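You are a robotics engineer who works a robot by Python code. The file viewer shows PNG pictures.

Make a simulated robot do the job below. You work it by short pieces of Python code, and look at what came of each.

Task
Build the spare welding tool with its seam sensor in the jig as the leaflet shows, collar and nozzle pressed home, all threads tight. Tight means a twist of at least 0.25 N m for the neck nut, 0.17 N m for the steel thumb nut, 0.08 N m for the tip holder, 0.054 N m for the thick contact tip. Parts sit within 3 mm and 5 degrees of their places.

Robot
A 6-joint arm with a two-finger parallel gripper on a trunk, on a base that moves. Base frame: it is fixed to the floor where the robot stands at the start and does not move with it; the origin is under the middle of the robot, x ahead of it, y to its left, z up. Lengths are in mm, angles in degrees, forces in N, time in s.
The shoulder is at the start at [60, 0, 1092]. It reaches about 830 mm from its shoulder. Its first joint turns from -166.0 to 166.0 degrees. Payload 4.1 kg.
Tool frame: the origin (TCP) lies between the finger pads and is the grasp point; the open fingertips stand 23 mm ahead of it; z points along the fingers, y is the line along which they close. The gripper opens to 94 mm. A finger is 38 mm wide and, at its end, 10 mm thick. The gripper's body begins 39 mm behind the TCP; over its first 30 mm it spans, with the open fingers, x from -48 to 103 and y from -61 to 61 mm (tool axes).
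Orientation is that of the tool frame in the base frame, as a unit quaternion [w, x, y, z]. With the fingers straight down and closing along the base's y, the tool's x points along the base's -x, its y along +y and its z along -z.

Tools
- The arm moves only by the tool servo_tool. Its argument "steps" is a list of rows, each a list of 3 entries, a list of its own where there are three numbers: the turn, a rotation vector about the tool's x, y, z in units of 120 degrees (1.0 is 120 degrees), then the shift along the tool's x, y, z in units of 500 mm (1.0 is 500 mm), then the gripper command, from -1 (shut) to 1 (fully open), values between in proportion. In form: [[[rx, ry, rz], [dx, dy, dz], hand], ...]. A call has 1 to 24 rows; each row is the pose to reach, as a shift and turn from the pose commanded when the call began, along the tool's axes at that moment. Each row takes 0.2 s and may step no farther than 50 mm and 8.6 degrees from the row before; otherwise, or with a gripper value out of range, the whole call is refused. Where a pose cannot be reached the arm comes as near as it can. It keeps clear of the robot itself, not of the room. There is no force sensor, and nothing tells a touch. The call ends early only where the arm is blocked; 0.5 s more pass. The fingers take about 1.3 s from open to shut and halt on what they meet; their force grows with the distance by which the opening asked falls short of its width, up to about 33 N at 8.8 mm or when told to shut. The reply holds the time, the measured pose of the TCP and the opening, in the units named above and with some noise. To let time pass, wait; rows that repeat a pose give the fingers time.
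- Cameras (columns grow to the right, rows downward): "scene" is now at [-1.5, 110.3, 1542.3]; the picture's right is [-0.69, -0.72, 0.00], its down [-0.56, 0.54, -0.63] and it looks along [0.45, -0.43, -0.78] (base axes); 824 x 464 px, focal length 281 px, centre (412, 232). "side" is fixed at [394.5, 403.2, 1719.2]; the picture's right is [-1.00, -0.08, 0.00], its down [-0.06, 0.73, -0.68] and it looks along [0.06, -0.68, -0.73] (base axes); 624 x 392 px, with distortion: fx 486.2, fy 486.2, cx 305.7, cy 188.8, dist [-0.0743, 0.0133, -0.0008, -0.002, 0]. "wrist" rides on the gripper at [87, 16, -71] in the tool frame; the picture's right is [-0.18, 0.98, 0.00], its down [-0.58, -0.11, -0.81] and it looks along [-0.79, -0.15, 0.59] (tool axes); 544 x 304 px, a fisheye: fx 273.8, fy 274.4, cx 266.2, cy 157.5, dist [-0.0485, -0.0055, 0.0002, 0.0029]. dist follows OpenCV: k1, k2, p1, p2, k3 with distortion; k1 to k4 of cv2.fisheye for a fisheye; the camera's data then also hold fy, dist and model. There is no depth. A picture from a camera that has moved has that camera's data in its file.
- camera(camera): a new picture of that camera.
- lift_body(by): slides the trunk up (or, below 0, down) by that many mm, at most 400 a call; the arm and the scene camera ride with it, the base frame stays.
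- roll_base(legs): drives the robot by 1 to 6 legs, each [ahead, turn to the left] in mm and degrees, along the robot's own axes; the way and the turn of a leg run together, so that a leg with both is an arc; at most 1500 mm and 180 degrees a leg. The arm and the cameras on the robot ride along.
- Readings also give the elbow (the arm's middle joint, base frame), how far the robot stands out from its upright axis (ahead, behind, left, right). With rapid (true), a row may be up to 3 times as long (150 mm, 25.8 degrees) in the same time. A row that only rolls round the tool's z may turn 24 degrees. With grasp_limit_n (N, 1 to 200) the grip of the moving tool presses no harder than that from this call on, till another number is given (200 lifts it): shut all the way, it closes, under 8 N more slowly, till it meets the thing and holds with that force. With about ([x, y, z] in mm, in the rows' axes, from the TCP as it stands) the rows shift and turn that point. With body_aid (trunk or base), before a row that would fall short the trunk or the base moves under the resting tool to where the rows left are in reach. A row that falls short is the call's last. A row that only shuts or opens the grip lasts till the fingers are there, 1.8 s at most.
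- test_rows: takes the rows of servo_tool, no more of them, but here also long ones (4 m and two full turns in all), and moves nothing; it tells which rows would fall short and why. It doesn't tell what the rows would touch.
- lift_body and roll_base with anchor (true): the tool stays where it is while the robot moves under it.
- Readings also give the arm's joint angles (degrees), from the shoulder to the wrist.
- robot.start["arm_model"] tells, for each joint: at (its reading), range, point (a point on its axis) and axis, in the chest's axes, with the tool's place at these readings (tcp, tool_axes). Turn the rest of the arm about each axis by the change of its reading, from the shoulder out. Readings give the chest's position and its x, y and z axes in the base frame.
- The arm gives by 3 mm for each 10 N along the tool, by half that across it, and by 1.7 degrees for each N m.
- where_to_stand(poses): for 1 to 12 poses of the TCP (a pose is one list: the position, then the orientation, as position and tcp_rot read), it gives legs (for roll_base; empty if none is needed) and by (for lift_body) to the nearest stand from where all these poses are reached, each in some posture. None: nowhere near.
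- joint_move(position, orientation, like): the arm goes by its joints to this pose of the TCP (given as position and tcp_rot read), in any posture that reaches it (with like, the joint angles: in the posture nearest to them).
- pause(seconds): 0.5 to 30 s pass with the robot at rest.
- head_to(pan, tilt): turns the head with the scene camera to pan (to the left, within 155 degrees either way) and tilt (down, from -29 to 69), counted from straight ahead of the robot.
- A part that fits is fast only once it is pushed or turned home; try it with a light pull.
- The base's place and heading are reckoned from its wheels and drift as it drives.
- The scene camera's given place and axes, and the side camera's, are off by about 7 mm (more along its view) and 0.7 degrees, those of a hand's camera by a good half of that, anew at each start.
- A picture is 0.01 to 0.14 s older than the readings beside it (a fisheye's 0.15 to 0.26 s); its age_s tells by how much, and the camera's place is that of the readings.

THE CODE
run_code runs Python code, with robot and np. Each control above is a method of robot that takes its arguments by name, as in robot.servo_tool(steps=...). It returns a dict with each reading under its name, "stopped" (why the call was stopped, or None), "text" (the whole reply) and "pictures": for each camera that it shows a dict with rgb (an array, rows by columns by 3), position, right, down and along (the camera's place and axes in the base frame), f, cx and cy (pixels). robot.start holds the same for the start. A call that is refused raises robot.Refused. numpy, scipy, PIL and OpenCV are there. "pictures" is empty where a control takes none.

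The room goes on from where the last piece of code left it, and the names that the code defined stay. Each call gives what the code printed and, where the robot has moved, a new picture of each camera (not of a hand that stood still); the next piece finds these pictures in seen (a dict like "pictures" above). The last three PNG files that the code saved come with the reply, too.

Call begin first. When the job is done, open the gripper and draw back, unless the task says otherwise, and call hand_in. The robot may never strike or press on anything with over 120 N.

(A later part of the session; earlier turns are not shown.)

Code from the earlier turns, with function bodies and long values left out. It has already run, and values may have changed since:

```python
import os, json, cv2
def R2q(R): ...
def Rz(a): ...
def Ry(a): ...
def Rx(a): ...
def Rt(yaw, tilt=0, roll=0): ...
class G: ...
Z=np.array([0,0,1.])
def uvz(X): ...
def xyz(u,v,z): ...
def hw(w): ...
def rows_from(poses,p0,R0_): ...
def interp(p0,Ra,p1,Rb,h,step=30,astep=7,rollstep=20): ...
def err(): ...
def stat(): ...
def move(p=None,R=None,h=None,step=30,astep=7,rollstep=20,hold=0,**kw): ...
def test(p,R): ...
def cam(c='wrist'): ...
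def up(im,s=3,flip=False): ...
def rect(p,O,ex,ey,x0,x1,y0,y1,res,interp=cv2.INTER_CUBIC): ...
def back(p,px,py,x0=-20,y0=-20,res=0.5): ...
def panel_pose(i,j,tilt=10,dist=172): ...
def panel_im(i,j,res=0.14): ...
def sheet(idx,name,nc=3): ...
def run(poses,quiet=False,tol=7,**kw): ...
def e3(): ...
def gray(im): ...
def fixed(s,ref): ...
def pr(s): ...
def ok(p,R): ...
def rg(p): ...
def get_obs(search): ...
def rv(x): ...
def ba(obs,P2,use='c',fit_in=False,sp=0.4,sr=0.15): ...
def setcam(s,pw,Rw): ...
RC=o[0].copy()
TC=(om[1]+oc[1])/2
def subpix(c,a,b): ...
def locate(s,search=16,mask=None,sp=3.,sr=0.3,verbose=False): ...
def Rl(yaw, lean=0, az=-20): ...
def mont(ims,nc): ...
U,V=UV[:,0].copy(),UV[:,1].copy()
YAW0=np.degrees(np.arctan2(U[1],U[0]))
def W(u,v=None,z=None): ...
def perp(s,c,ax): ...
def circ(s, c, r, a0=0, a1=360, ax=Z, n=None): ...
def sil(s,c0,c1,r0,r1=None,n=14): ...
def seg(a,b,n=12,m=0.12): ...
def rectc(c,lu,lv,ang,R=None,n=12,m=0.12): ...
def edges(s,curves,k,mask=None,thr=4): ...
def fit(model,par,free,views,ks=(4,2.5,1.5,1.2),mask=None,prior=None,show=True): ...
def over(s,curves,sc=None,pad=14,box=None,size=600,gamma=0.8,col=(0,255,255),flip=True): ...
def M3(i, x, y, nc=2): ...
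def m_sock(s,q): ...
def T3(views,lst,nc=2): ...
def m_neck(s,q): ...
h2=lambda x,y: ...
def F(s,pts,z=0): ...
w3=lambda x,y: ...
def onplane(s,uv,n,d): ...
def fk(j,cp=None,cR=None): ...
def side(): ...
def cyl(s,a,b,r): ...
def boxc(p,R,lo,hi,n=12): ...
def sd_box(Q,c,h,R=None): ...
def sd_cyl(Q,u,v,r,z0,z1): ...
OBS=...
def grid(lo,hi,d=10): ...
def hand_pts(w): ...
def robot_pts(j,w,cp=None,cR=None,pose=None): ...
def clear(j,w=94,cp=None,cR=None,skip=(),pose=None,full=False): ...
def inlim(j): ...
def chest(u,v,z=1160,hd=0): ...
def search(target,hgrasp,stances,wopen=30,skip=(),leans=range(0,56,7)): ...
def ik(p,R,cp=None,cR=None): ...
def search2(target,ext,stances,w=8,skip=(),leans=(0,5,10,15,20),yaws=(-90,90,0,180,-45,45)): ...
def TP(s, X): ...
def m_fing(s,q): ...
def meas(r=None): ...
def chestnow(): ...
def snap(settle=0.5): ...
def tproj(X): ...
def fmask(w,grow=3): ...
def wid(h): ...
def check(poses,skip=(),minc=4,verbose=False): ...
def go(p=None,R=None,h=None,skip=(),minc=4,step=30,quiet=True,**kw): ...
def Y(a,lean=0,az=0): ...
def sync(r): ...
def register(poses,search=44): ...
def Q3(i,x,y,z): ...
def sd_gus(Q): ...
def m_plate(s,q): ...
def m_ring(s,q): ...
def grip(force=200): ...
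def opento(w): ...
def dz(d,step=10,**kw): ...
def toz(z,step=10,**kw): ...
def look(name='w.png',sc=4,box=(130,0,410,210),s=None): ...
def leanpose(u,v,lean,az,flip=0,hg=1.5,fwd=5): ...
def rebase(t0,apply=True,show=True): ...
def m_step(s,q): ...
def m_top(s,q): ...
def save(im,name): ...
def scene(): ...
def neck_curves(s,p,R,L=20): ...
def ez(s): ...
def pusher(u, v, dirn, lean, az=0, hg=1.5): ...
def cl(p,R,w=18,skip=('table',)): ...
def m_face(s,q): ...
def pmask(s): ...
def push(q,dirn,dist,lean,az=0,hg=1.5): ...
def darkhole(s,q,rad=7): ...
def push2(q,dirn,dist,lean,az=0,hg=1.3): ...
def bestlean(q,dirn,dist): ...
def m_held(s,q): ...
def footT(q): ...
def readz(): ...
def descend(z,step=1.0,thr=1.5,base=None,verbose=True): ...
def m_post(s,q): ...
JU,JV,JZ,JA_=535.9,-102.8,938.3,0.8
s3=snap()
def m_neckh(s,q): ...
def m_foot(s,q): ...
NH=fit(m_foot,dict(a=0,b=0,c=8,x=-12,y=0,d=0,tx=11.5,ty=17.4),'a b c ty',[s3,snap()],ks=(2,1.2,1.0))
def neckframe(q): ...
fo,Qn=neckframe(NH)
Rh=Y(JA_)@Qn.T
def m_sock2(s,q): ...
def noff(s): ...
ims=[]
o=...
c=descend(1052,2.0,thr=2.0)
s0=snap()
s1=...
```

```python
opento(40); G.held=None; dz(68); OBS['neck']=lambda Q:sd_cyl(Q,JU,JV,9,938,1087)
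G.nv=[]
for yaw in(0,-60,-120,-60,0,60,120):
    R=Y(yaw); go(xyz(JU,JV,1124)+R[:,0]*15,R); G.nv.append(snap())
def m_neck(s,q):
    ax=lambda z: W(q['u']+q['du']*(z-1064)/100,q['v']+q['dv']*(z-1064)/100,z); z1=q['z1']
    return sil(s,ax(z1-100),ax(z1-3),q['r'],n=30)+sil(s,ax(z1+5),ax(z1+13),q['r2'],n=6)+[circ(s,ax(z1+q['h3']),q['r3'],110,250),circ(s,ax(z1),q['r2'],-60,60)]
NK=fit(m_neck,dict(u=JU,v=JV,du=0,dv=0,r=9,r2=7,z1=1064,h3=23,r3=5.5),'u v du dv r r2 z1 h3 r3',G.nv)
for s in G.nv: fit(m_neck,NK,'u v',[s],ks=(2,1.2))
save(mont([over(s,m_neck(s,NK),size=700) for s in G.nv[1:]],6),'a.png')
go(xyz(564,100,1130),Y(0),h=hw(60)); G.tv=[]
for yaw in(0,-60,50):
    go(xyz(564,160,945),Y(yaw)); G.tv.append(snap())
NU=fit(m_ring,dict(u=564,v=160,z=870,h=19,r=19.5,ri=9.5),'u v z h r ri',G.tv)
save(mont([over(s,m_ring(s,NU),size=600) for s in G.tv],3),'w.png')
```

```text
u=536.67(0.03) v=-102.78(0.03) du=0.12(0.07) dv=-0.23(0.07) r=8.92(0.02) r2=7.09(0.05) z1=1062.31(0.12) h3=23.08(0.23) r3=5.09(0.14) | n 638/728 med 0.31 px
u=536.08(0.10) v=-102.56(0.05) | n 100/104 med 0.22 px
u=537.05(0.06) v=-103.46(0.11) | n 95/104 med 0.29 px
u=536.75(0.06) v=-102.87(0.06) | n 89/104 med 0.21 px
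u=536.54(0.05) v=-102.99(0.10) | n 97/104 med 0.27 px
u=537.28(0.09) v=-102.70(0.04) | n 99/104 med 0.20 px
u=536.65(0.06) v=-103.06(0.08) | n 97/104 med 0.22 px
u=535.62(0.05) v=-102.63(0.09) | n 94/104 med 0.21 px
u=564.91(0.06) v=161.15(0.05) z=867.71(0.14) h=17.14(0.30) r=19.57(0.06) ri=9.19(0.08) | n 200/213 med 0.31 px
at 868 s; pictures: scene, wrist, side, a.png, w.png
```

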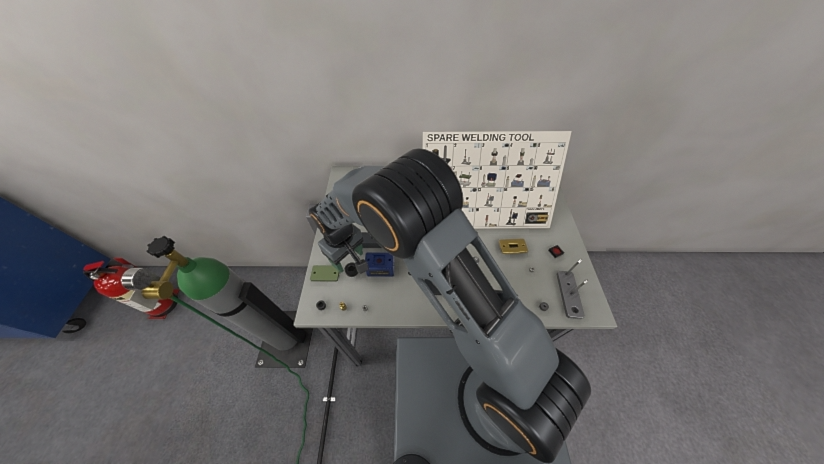

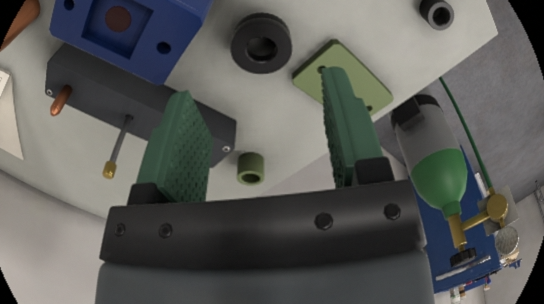

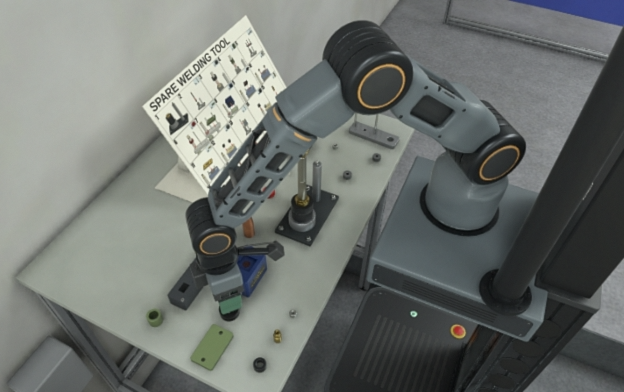

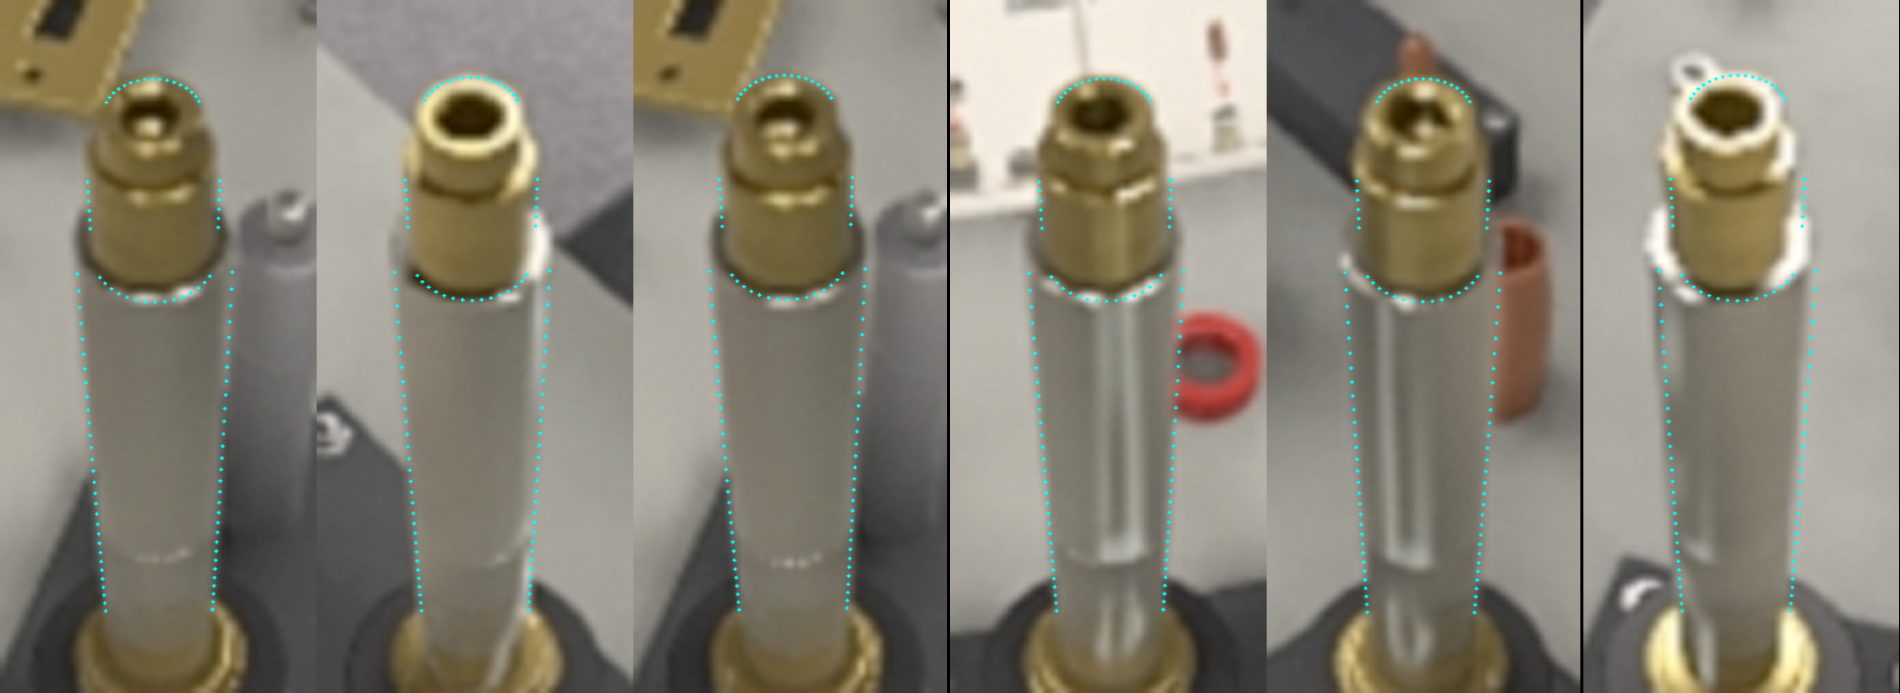

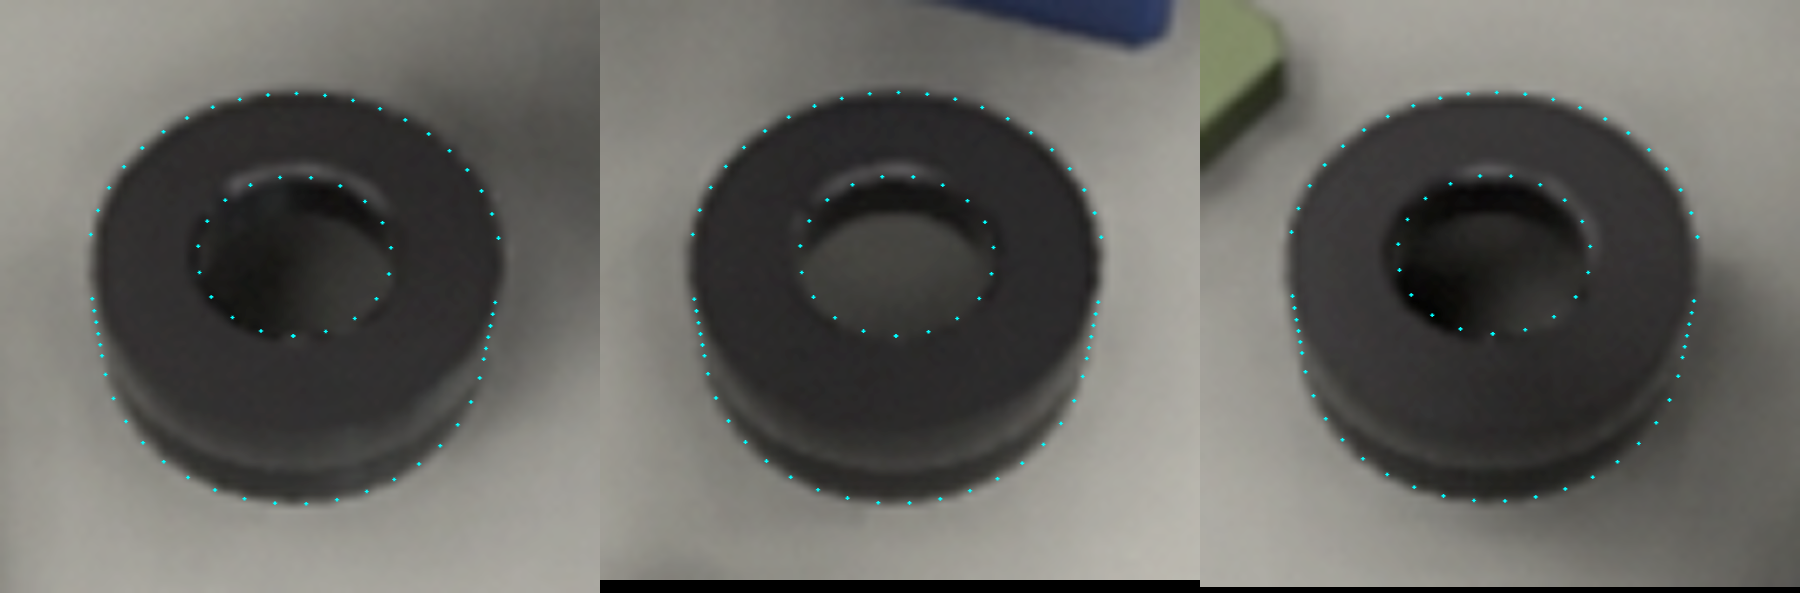

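```python
# finer hand model: camera as a turned cube
_cam=TC+grid((-13,-13,-25),(13,13,1),6.5)@RC.T
_body=np.vstack([grid((-30,-59,-105),(30,59,-39),10),grid((-48,-61,-70),(-20,61,-39),10),_cam])
NU_,NV_=536.5,-102.8
OBS['neck']=lambda Q:np.minimum(sd_cyl(Q,NU_,NV_,9,938,1063),sd_cyl(Q,NU_,NV_,7,938,1086))
OBS['jig']=lambda Q:np.minimum(sd_cyl(Q,JU,JV,24,851,930),sd_cyl(Q,JU,JV,31,851,885))
for k,(u,v,r,h) in {'sp1':(450,110,7,9),'ins':(455,230,12,13),'collar':(650,-150,15,12),'white':(645,-232,9.5,9),'sp2':(575,-372,7,9),'tn1':(502,-288,11,16),'tn2':(460,-379,11,16)}.items():
    OBS[k]=lambda Q,u=u,v=v,r=r,h=h:sd_cyl(Q,u,v,r,851,851+h)
def sidepose(u,v,zlow,phi,th=60,cx=-13,back=None):
    # part axis at (u,v); lowest pad corner at zlow, 'back' mm beyond the axis; hand stands toward azimuth phi
    R=Y(phi,th,phi+180); back=6 if back is None else back
    return xyz(u,v,zlow)-Rz(YAW0+phi)[:,0]*back-R@np.array([-19,0,23.]),R
cp,cR=chestnow()
for phi in range(60,240,15):
    p,R=sidepose(565,161,853,phi); j=ik(p,R,cp,cR); print(phi,clear(j,54,cp,cR,('nut','table'),full=True)[:3] if inlim(j) else None)
for phi in range(-45,200,15):
    p,R=sidepose(JU,JV,932,phi); j=ik(p,R,cp,cR); print(phi,inlim(j),j.round(),clear(j,50,cp,cR,('jig',),full=True)[:3])
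print((p+_body@R.T)[:,2].min())
```

```text
60 None
75 None
90 [(0.8, 'gplate', 'hand'), (19.9, 'rack', 'hand'), (21.0, 'sensor', 'hand')]
105 [(0.9, 'gplate', 'hand'), (15.1, 'sensor', 'hand'), (19.0, 'ins', 'hand')]
120 [(0.9, 'gplate', 'hand'), (6.4, 'sensor', 'hand'), (17.1, 'ins', 'hand')]
135 [(0.9, 'gplate', 'hand'), (2.2, 'sensor', 'hand'), (2.5, 'holder', 'hand')]
150 [(0.9, 'gplate', 'hand'), (1.5, 'sensor', 'hand'), (3.5, 'holder', 'hand')]
165 [(1.3, 'gplate', 'hand'), (3.9, 'sensor', 'hand'), (11.8, 'holder', 'hand')]
180 [(-0.1, 'gplate', 'hand'), (5.1, 'sensor', 'hand'), (13.3, 'holder', 'hand')]
195 None
210 None
225 None
-45 True [  5.  48.   0. 109.  36.  79.  16.] [(-9.6, 'post', 'hand'), (4.3, 'neck', 'hand'), (66.9, 'jigplate', 'hand')]
-30 True [  1.  50.   0. 103.  26.  84.  13.] [(-4.3, 'post', 'hand'), (4.3, 'neck', 'hand'), (51.6, 'nozzle', 'hand')]
-15 True [-4. 52.  0. 99. 17. 88. 10.] [(4.4, 'neck', 'hand'), (8.7, 'post', 'hand'), (37.3, 'nozzle', 'hand')]
0 True [-9. 53.  0. 96.  9. 91.  5.] [(4.5, 'neck', 'hand'), (24.4, 'post', 'hand'), (34.2, 'nozzle', 'hand')]
15 True [-14.  53.   0.  95.  -0.  92.  -0.] [(4.6, 'neck', 'hand'), (26.1, 'post', 'hand'), (40.2, 'nozzle', 'hand')]
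30 True [-19.  53.   0.  96.  -9.  91.  -5.] [(4.8, 'neck', 'hand'), (23.5, 'post', 'hand'), (44.9, 'nozzle', 'hand')]
45 True [-24.  52.   0.  99. -18.  88. -10.] [(5.0, 'neck', 'hand'), (23.6, 'post', 'hand'), (45.5, 'nozzle', 'hand')]
60 True [-28.  50.   0. 103. -26.  84. -14.] [(5.2, 'neck', 'hand'), (29.8, 'post', 'hand'), (41.8, 'nozzle', 'hand')]
75 True [-33.  48.   0. 109. -36.  79. -16.] [(5.3, 'neck', 'hand'), (35.3, 'nozzle', 'hand'), (37.7, 'post', 'hand')]
90 True [-37.  45.   0. 115. -46.  73. -16.] [(5.5, 'neck', 'hand'), (35.1, 'nozzle', 'hand'), (45.6, 'post', 'hand')]
105 True [-40.  42.   0. 123. -58.  67. -14.] [(5.6, 'neck', 'hand'), (39.3, 'post', 'hand'), (46.6, 'nozzle', 'hand')]
120 True [-42.  40.   0. 130. -72.  63. -10.] [(5.7, 'neck', 'hand'), (31.7, 'post', 'hand'), (54.6, 'sensor', 'hand')]
135 True [-43.  38.   0. 138. -89.  60.  -4.] [(5.7, 'neck', 'hand'), (24.6, 'post', 'hand'), (50.5, 'box', 'wrist')]
150 True [ -42.   37.    0.  146. -109.   61.    3.] [(5.7, 'neck', 'hand'), (23.0, 'post', 'hand'), (34.8, 'box', 'wrist')]
165 False [ -37.   37.    0.  152.   49.  -65. -173.] [(5.7, 'neck', 'hand'), (26.4, 'post', 'hand'), (29.5, 'box', 'forearm')]
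180 False [ -27.   37.    0.  156.   26.  -72. -173.] [(5.6, 'neck', 'hand'), (24.6, 'box', 'wrist'), (26.7, 'post', 'hand')]
195 False [-14.  38.   0. 158.  -0. -76. 180.] [(5.4, 'neck', 'hand'), (12.2, 'post', 'hand'), (26.9, 'box', 'wrist')]
937.8852632902513
at 868 s; pictures: none, as the robot has not moved
```

```python
import inspect
sheet(range(1,7),'a.png'); s1=side(); s2=scene(); s3=snap(0)
save(mont([cv2.resize(s1['rgb'],None,fx=2.2,fy=2.2,interpolation=cv2.INTER_CUBIC)],1),'b.png')
save(mont([cv2.resize(s2['rgb'],None,fx=2.2,fy=2.2,interpolation=cv2.INTER_CUBIC)],1),'c.png')
```

```text
at 868 s; pictures: a.png, b.png, c.png
```

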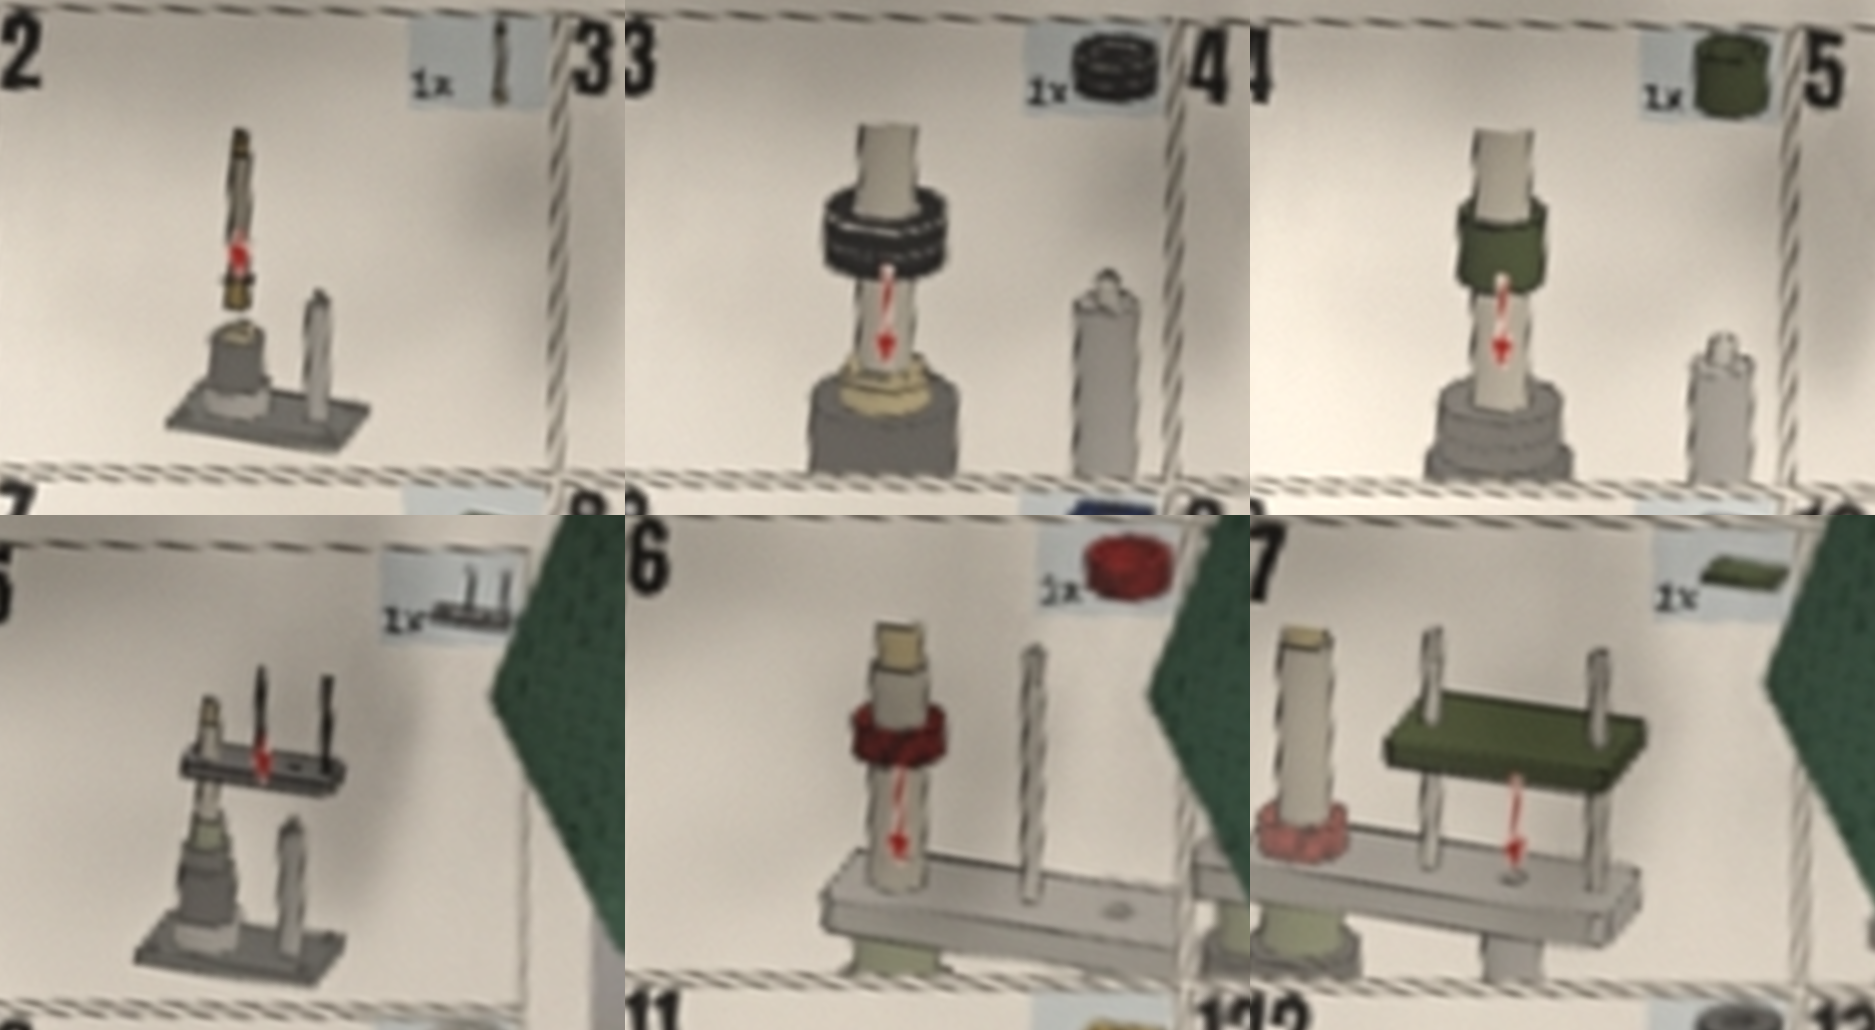

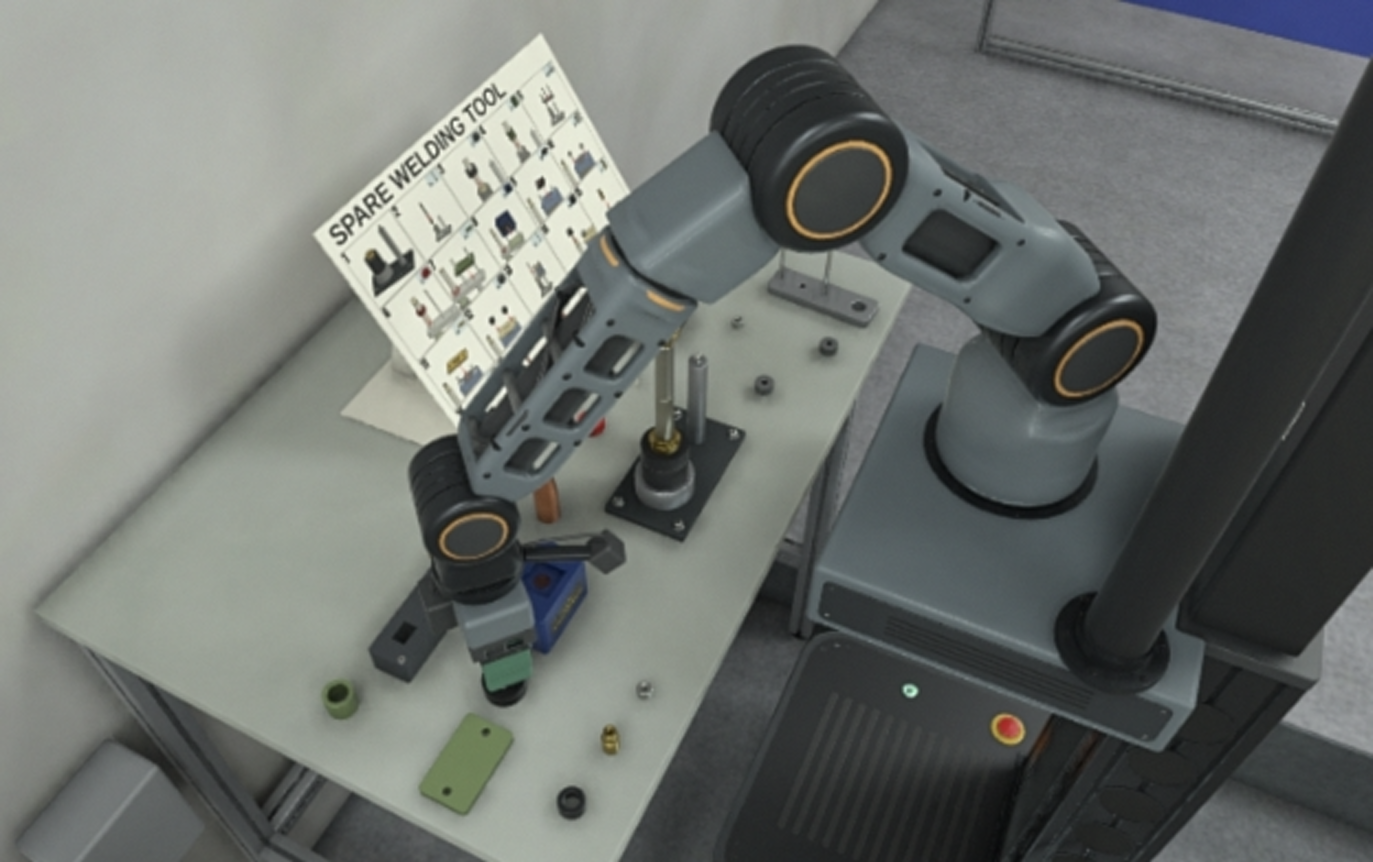

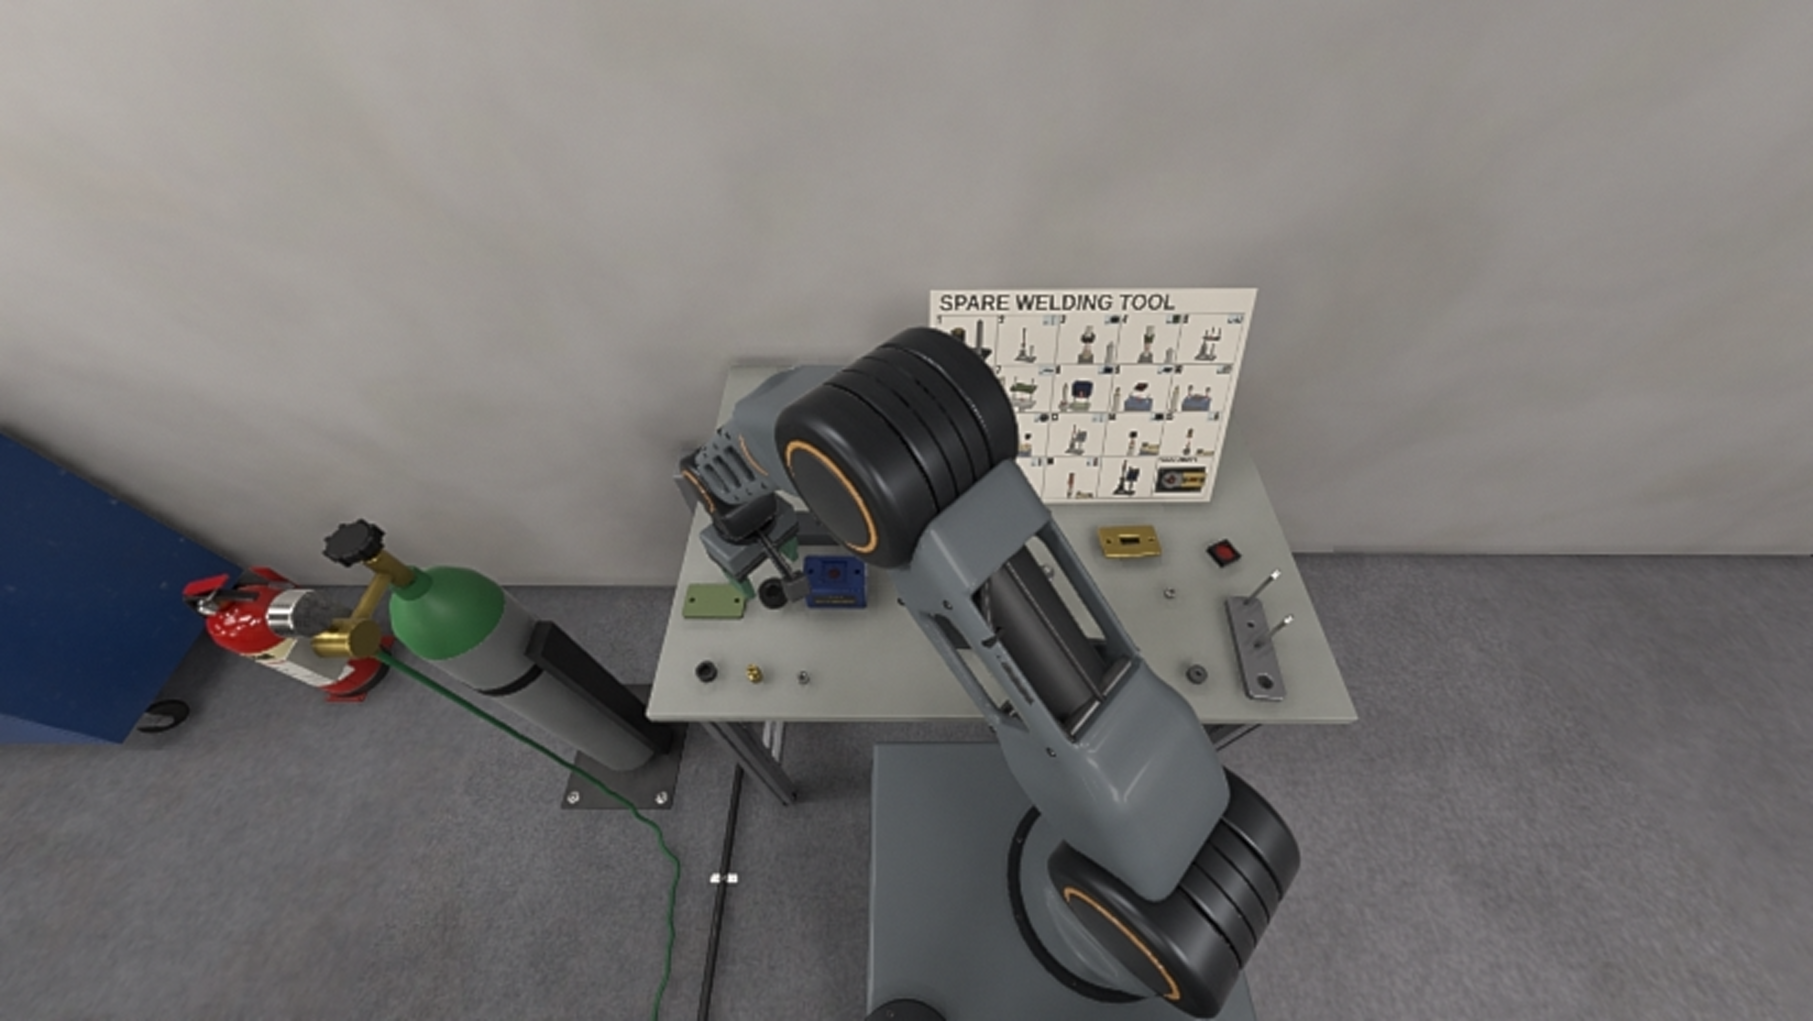

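```python
for (u,v,phi) in [(450,-20,90),(450,-10,110),(445,0,120),(440,0,135)]:
    p,R=sidepose(u,v,853,phi,60,back=2); print((u,v,phi),uvz(p),cl(p,R,56,skip=()), ik(p,R,*chestnow()))
for th in (60,65,70,75):
  for phi in (-10,0,10,20,45,90,135,145):
    p,R=sidepose(JU,JV,932,phi,th,back=2); print(th,phi,cl(p,R,50,skip=('jig',)))
s=snap(); q=fit(m_ring,NU,'u v r ri',[s]); save(over(s,m_ring(s,q),size=800),'a.png')
```

```text
(450, -20, 90) [450.   -11.58 880.95] [(2.0, 'table', 'hand'), (19.5, 'jigplate', 'hand'), (33.5, 'sp1', 'hand')] [-54.39  58.8    0.   108.06 -31.31  71.04  -7.84]
(450, -10, 110) [447.12  -2.09 880.95] [(2.0, 'table', 'hand'), (19.2, 'sp1', 'hand'), (35.2, 'box', 'hand')] [-61.5   57.27   0.   113.97 -44.27  66.1   -7.05]
(445, 0, 120) [440.79   7.29 880.95] [(2.0, 'table', 'hand'), (9.0, 'sp1', 'hand'), (24.2, 'box', 'hand')] [-65.74  56.61   0.   116.93 -50.53  63.99  -5.75]
(440, 0, 135) [434.05   5.95 880.95] [(1.7, 'box', 'hand'), (2.0, 'table', 'hand'), (17.2, 'sp1', 'hand')] [-70.31  55.4    0.   124.1  -63.41  60.22  -0.51]
60 -10 [(7.6, 'neck', 'hand'), (17.1, 'post', 'hand'), (33.7, 'nozzle', 'hand')]
60 0 [(7.7, 'neck', 'hand'), (26.7, 'post', 'hand'), (32.4, 'nozzle', 'hand')]
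60 10 [(7.8, 'neck', 'hand'), (26.7, 'post', 'hand'), (35.7, 'nozzle', 'hand')]
60 20 [(7.9, 'neck', 'hand'), (27.0, 'post', 'hand'), (40.2, 'nozzle', 'hand')]
60 45 [(8.1, 'neck', 'hand'), (26.9, 'post', 'hand'), (43.5, 'nozzle', 'hand')]
60 90 [(8.7, 'neck', 'hand'), (34.0, 'nozzle', 'hand'), (49.3, 'post', 'hand')]
60 135 [(9.0, 'neck', 'hand'), (28.1, 'post', 'hand'), (48.2, 'box', 'wrist')]
60 145 [(9.0, 'neck', 'hand'), (25.4, 'post', 'hand'), (36.3, 'box', 'wrist')]
65 -10 [(15.9, 'neck', 'hand'), (19.5, 'post', 'hand'), (29.6, 'nozzle', 'hand')]
65 0 [(16.0, 'neck', 'hand'), (26.7, 'nozzle', 'hand'), (26.8, 'post', 'hand')]
65 10 [(15.9, 'neck', 'hand'), (27.6, 'post', 'hand'), (28.9, 'nozzle', 'hand')]
65 20 [(15.8, 'neck', 'hand'), (27.3, 'post', 'hand'), (32.7, 'nozzle', 'hand')]
65 45 [(15.5, 'neck', 'hand'), (29.4, 'post', 'hand'), (35.5, 'nozzle', 'hand')]
65 90 [(15.3, 'neck', 'hand'), (29.9, 'nozzle', 'hand'), (52.0, 'post', 'hand')]
65 135 [(15.6, 'neck', 'hand'), (30.8, 'post', 'hand'), (34.8, 'box', 'wrist')]
65 145 [(15.7, 'neck', 'hand'), (20.9, 'box', 'wrist'), (27.5, 'post', 'hand')]
70 -10 [(15.9, 'neck', 'hand'), (22.2, 'post', 'hand'), (26.0, 'nozzle', 'hand')]
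70 0 [(16.0, 'neck', 'hand'), (20.7, 'nozzle', 'hand'), (26.7, 'post', 'hand')]
70 10 [(15.9, 'neck', 'hand'), (21.8, 'nozzle', 'hand'), (28.9, 'post', 'hand')]
70 20 [(15.8, 'neck', 'hand'), (24.8, 'nozzle', 'hand'), (27.9, 'post', 'hand')]
70 45 [(15.5, 'neck', 'hand'), (27.7, 'nozzle', 'hand'), (32.1, 'post', 'hand')]
70 90 [(15.3, 'neck', 'hand'), (26.6, 'nozzle', 'hand'), (51.2, 'sensor', 'hand')]
70 135 [(15.6, 'neck', 'hand'), (24.2, 'box', 'wrist'), (33.6, 'post', 'hand')]
70 145 [(7.1, 'box', 'wrist'), (15.7, 'neck', 'hand'), (29.8, 'post', 'hand')]
75 -10 [(15.9, 'neck', 'hand'), (22.8, 'nozzle', 'hand'), (25.2, 'post', 'hand')]
75 0 [(14.4, 'nozzle', 'hand'), (16.0, 'neck', 'hand'), (27.1, 'post', 'hand')]
75 10 [(14.5, 'nozzle', 'hand'), (15.9, 'neck', 'hand'), (29.0, 'leaflet', 'wrist')]
75 20 [(15.8, 'neck', 'hand'), (17.0, 'nozzle', 'hand'), (28.8, 'post', 'hand')]
75 45 [(15.5, 'neck', 'hand'), (21.0, 'nozzle', 'hand'), (33.8, 'sensor', 'hand')]
75 90 [(15.3, 'neck', 'hand'), (23.4, 'nozzle', 'hand'), (43.5, 'sensor', 'flange')]
75 135 [(15.6, 'neck', 'hand'), (18.7, 'box', 'wrist'), (36.5, 'post', 'hand')]
75 145 [(-3.9, 'box', 'wrist'), (15.7, 'neck', 'hand'), (32.2, 'post', 'hand')]
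u=564.65(0.05) v=161.36(0.05) r=19.54(0.04) ri=9.02(0.10) | n 64/71 med 0.13 px
at 869 s; pictures: scene, wrist, side, a.png
```

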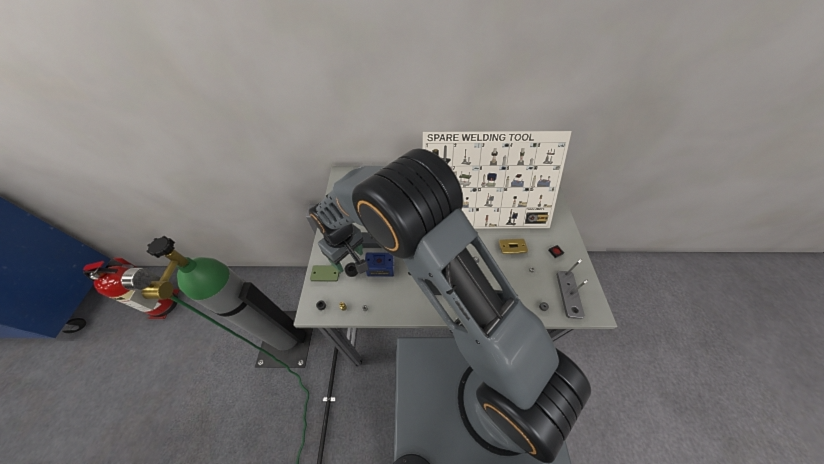

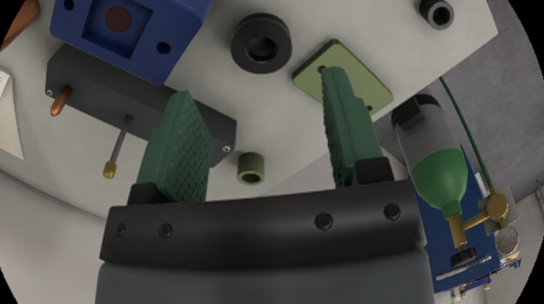

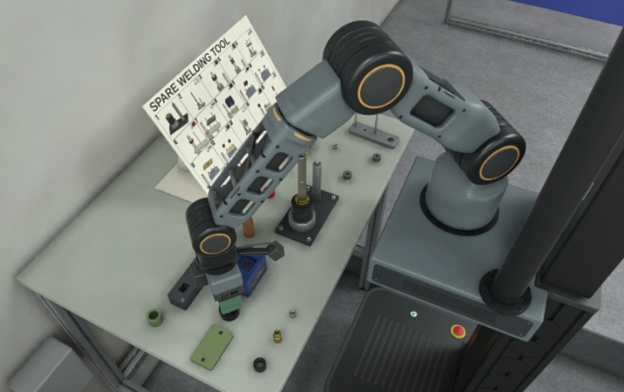

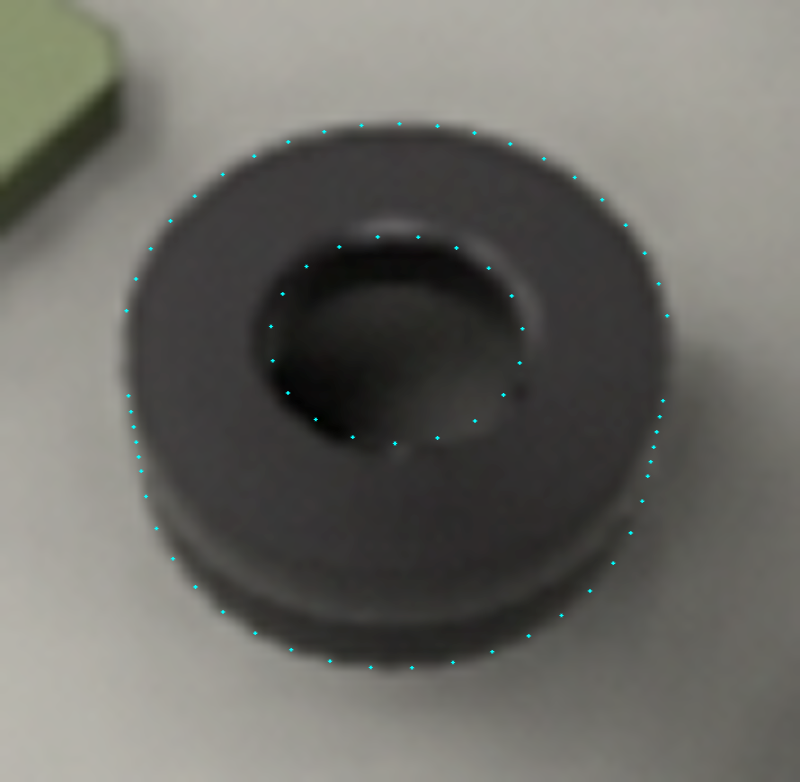

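```python
print(go(xyz(564.8,161.3,935),Y(85),hw(54)))
print(go(xyz(564.8,161.3,878),skip=('table','nut'),step=15))
s0=snap(); print(ez(s0)); q=fit(m_ring,NU,'u v',[s0]); 
save(over(s0,m_ring(s0,q),size=700,pad=40),'a.png')
```

```text
(14.3, 'sensor', 'hand', array([564.13, 160.22, 943.33]))
(14.6, 'gplate', 'hand', array([564.8, 161.3, 878. ]))
[-1.47 -0.29  0.13]
u=564.92(0.06) v=161.03(0.11) | n 39/71 med 0.30 px
at 872 s; pictures: scene, wrist, side, a.png
```

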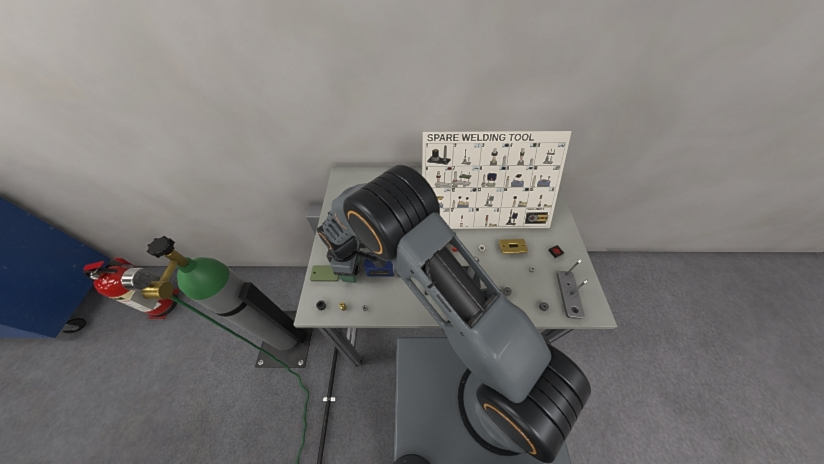

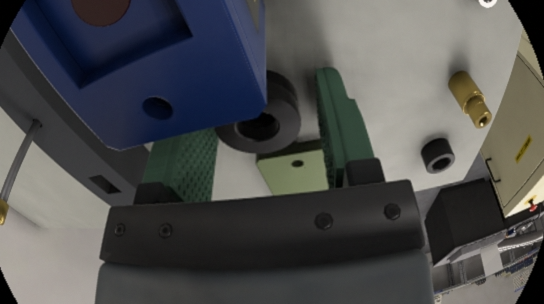

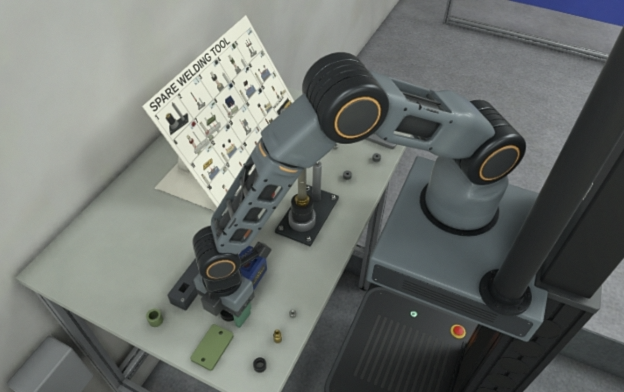

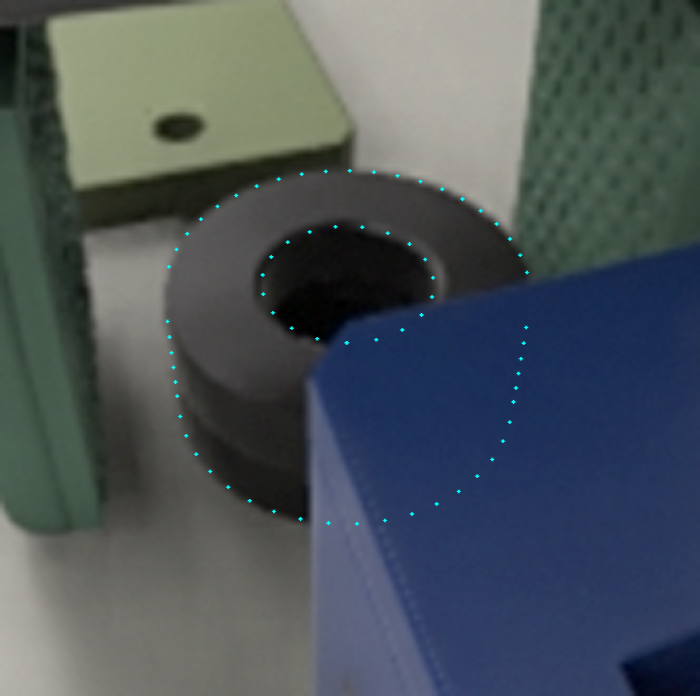

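```python
move(xyz(565.8,161.3,876.5),quiet=True); grip(20)
OBS.pop('nut')
G.held=np.array([[x,y,z] for x in(-20,20) for y in(-20,20) for z in(8,26)],float)
toz(950,20); s=snap(); 
print(go(xyz(450,-20,950),Y(90)))
print(go(xyz(450,-20,882),skip=('table',),step=20))
zc=descend(874,1.0,1.0)
s1=snap(); save(mont([over(s,[],box=(150,30,400,220),size=700),over(s1,[],box=(150,30,400,220),size=700)],2),'a.png')
```

```text
grip width 39.3 err [-0.35  1.8   0.85]
(16.0, 'sensor', 'held', array([546.5 , 131.08, 950.  ]))
(17.2, 'jigplate', 'hand', array([450., -20., 882.]))
contact [(878.0, 0.4), (877.0, -0.3), (876.0, -0.2), (875.0, 0.3), (874.0, 1.3)] lat [ 0.61 -0.4 ] -> z 876.0
at 888 s; pictures: scene, wrist, side, a.png
```

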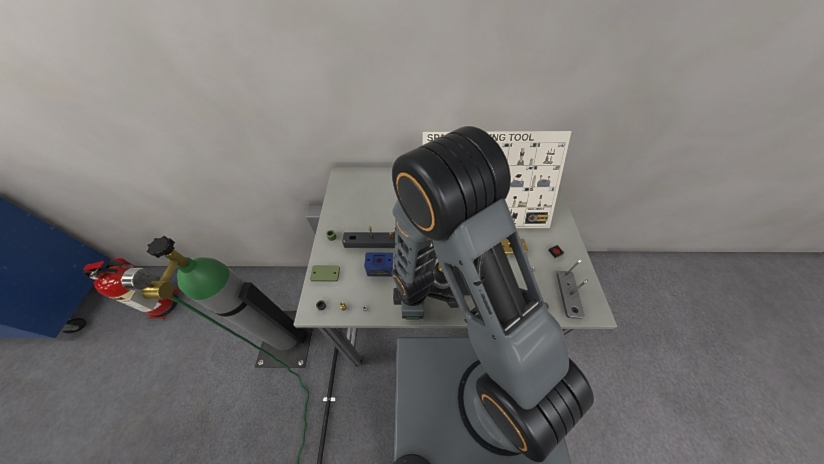

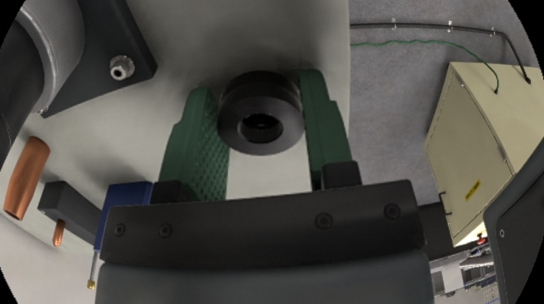

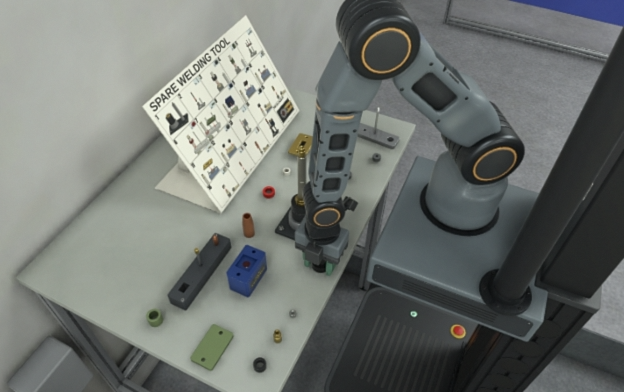

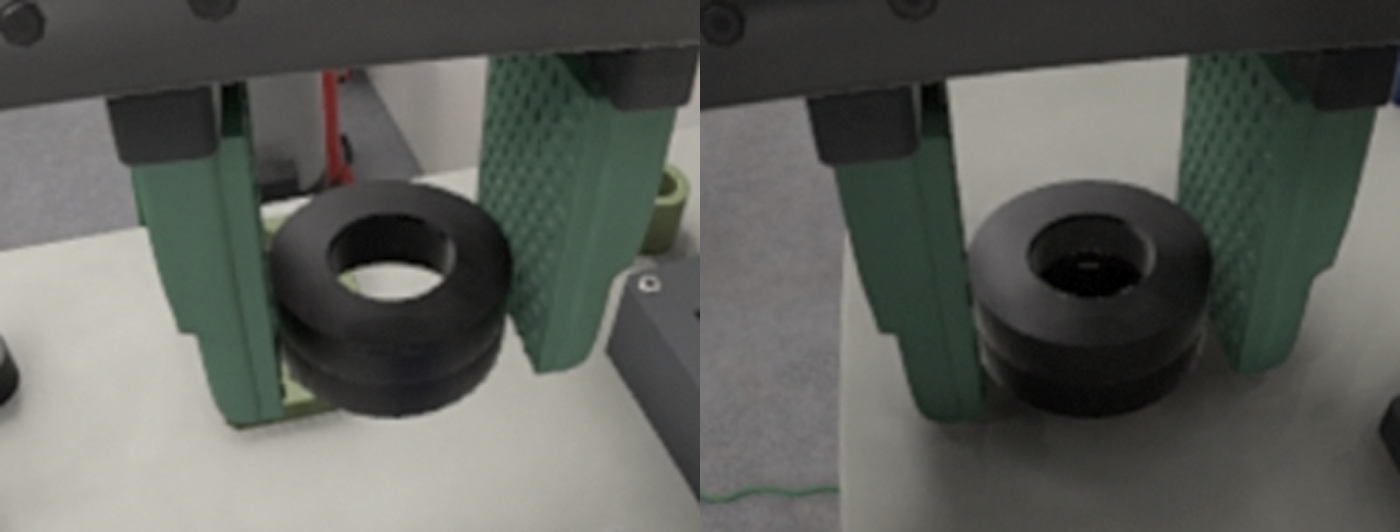

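```python
toz(875.5); opento(56); G.held=None
toz(930,20)
OBS['nut']=None
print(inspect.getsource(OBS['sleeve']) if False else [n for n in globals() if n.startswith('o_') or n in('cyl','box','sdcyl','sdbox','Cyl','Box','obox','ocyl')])
OBS.pop('nut')
print(OBS['sleeve'].__qualname__,OBS['sensor'].__qualname__)
p,R=sidepose(450,-20,853,90,60,back=2)
print(go(p+Z*70,R,hw(56)))
s=snap(); q=dict(NU,u=450,v=-20); q=fit(m_face,q,'u v r ri',[s]); save(over(s,m_face(s,q),size=700,pad=30),'a.png')
```

```text
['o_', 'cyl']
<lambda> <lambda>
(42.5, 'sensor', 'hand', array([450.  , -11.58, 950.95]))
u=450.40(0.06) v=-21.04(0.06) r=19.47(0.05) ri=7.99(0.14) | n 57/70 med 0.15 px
at 893 s; pictures: scene, wrist, side, a.png
```

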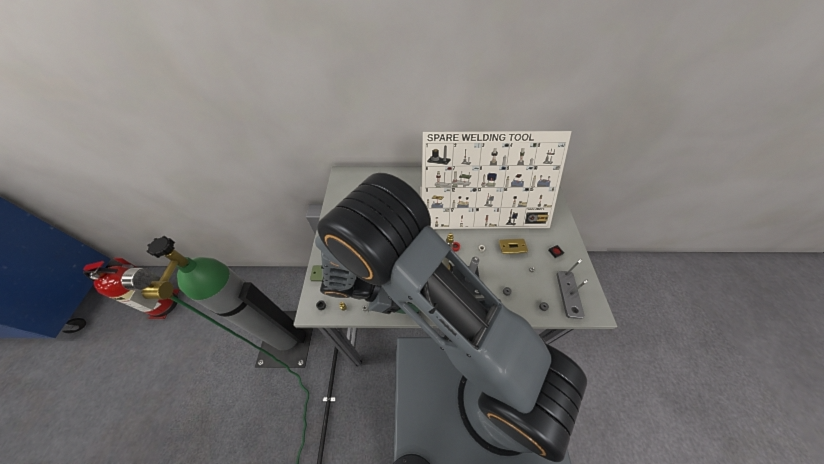

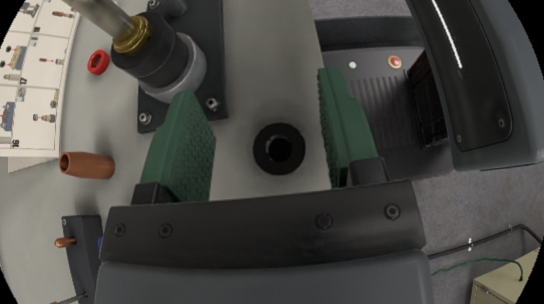

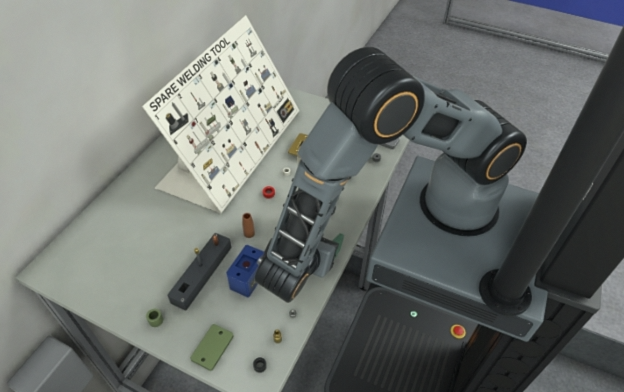

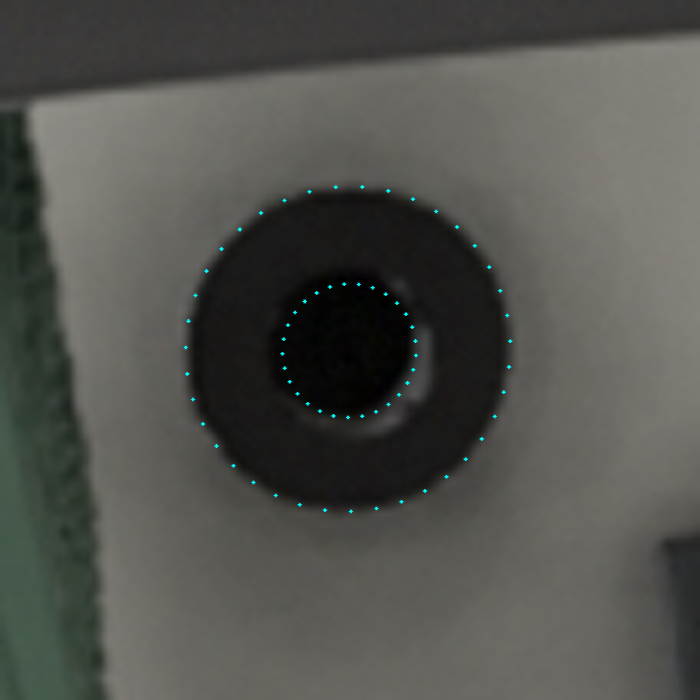

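```python
p,R=sidepose(450.4,-21,853.5,90,60,back=4)
print(go(p+Z*8,R,skip=('table',),step=15))
zc=descend(p[2],2.0,1.3)
s=snap(); q=fit(m_face,dict(q,ri=9.4),'u v r',[s]); print(ez(s))
s1=side(); 
save(mont([over(s,m_face(s,q),size=800,pad=60),cv2.resize(s1['rgb'][190:330,250:390],None,fx=6,fy=6,interpolation=cv2.INTER_CUBIC)],2),'a.png')
```

```text
(s, a, b, r)
(21.3, 'jigplate', 'hand', array([450.4 , -14.58, 889.45]))
contact [(887.5, 0.7), (885.5, 1.0), (883.5, 0.5), (881.5, 1.6)] lat [0.15 0.7 ] -> z 882.3
u=449.86(0.05) v=-20.52(0.05) r=19.46(0.03) | n 60/70 med 0.21 px
[0.12 0.62 0.85]
at 900 s; pictures: scene, wrist, side, a.png
```

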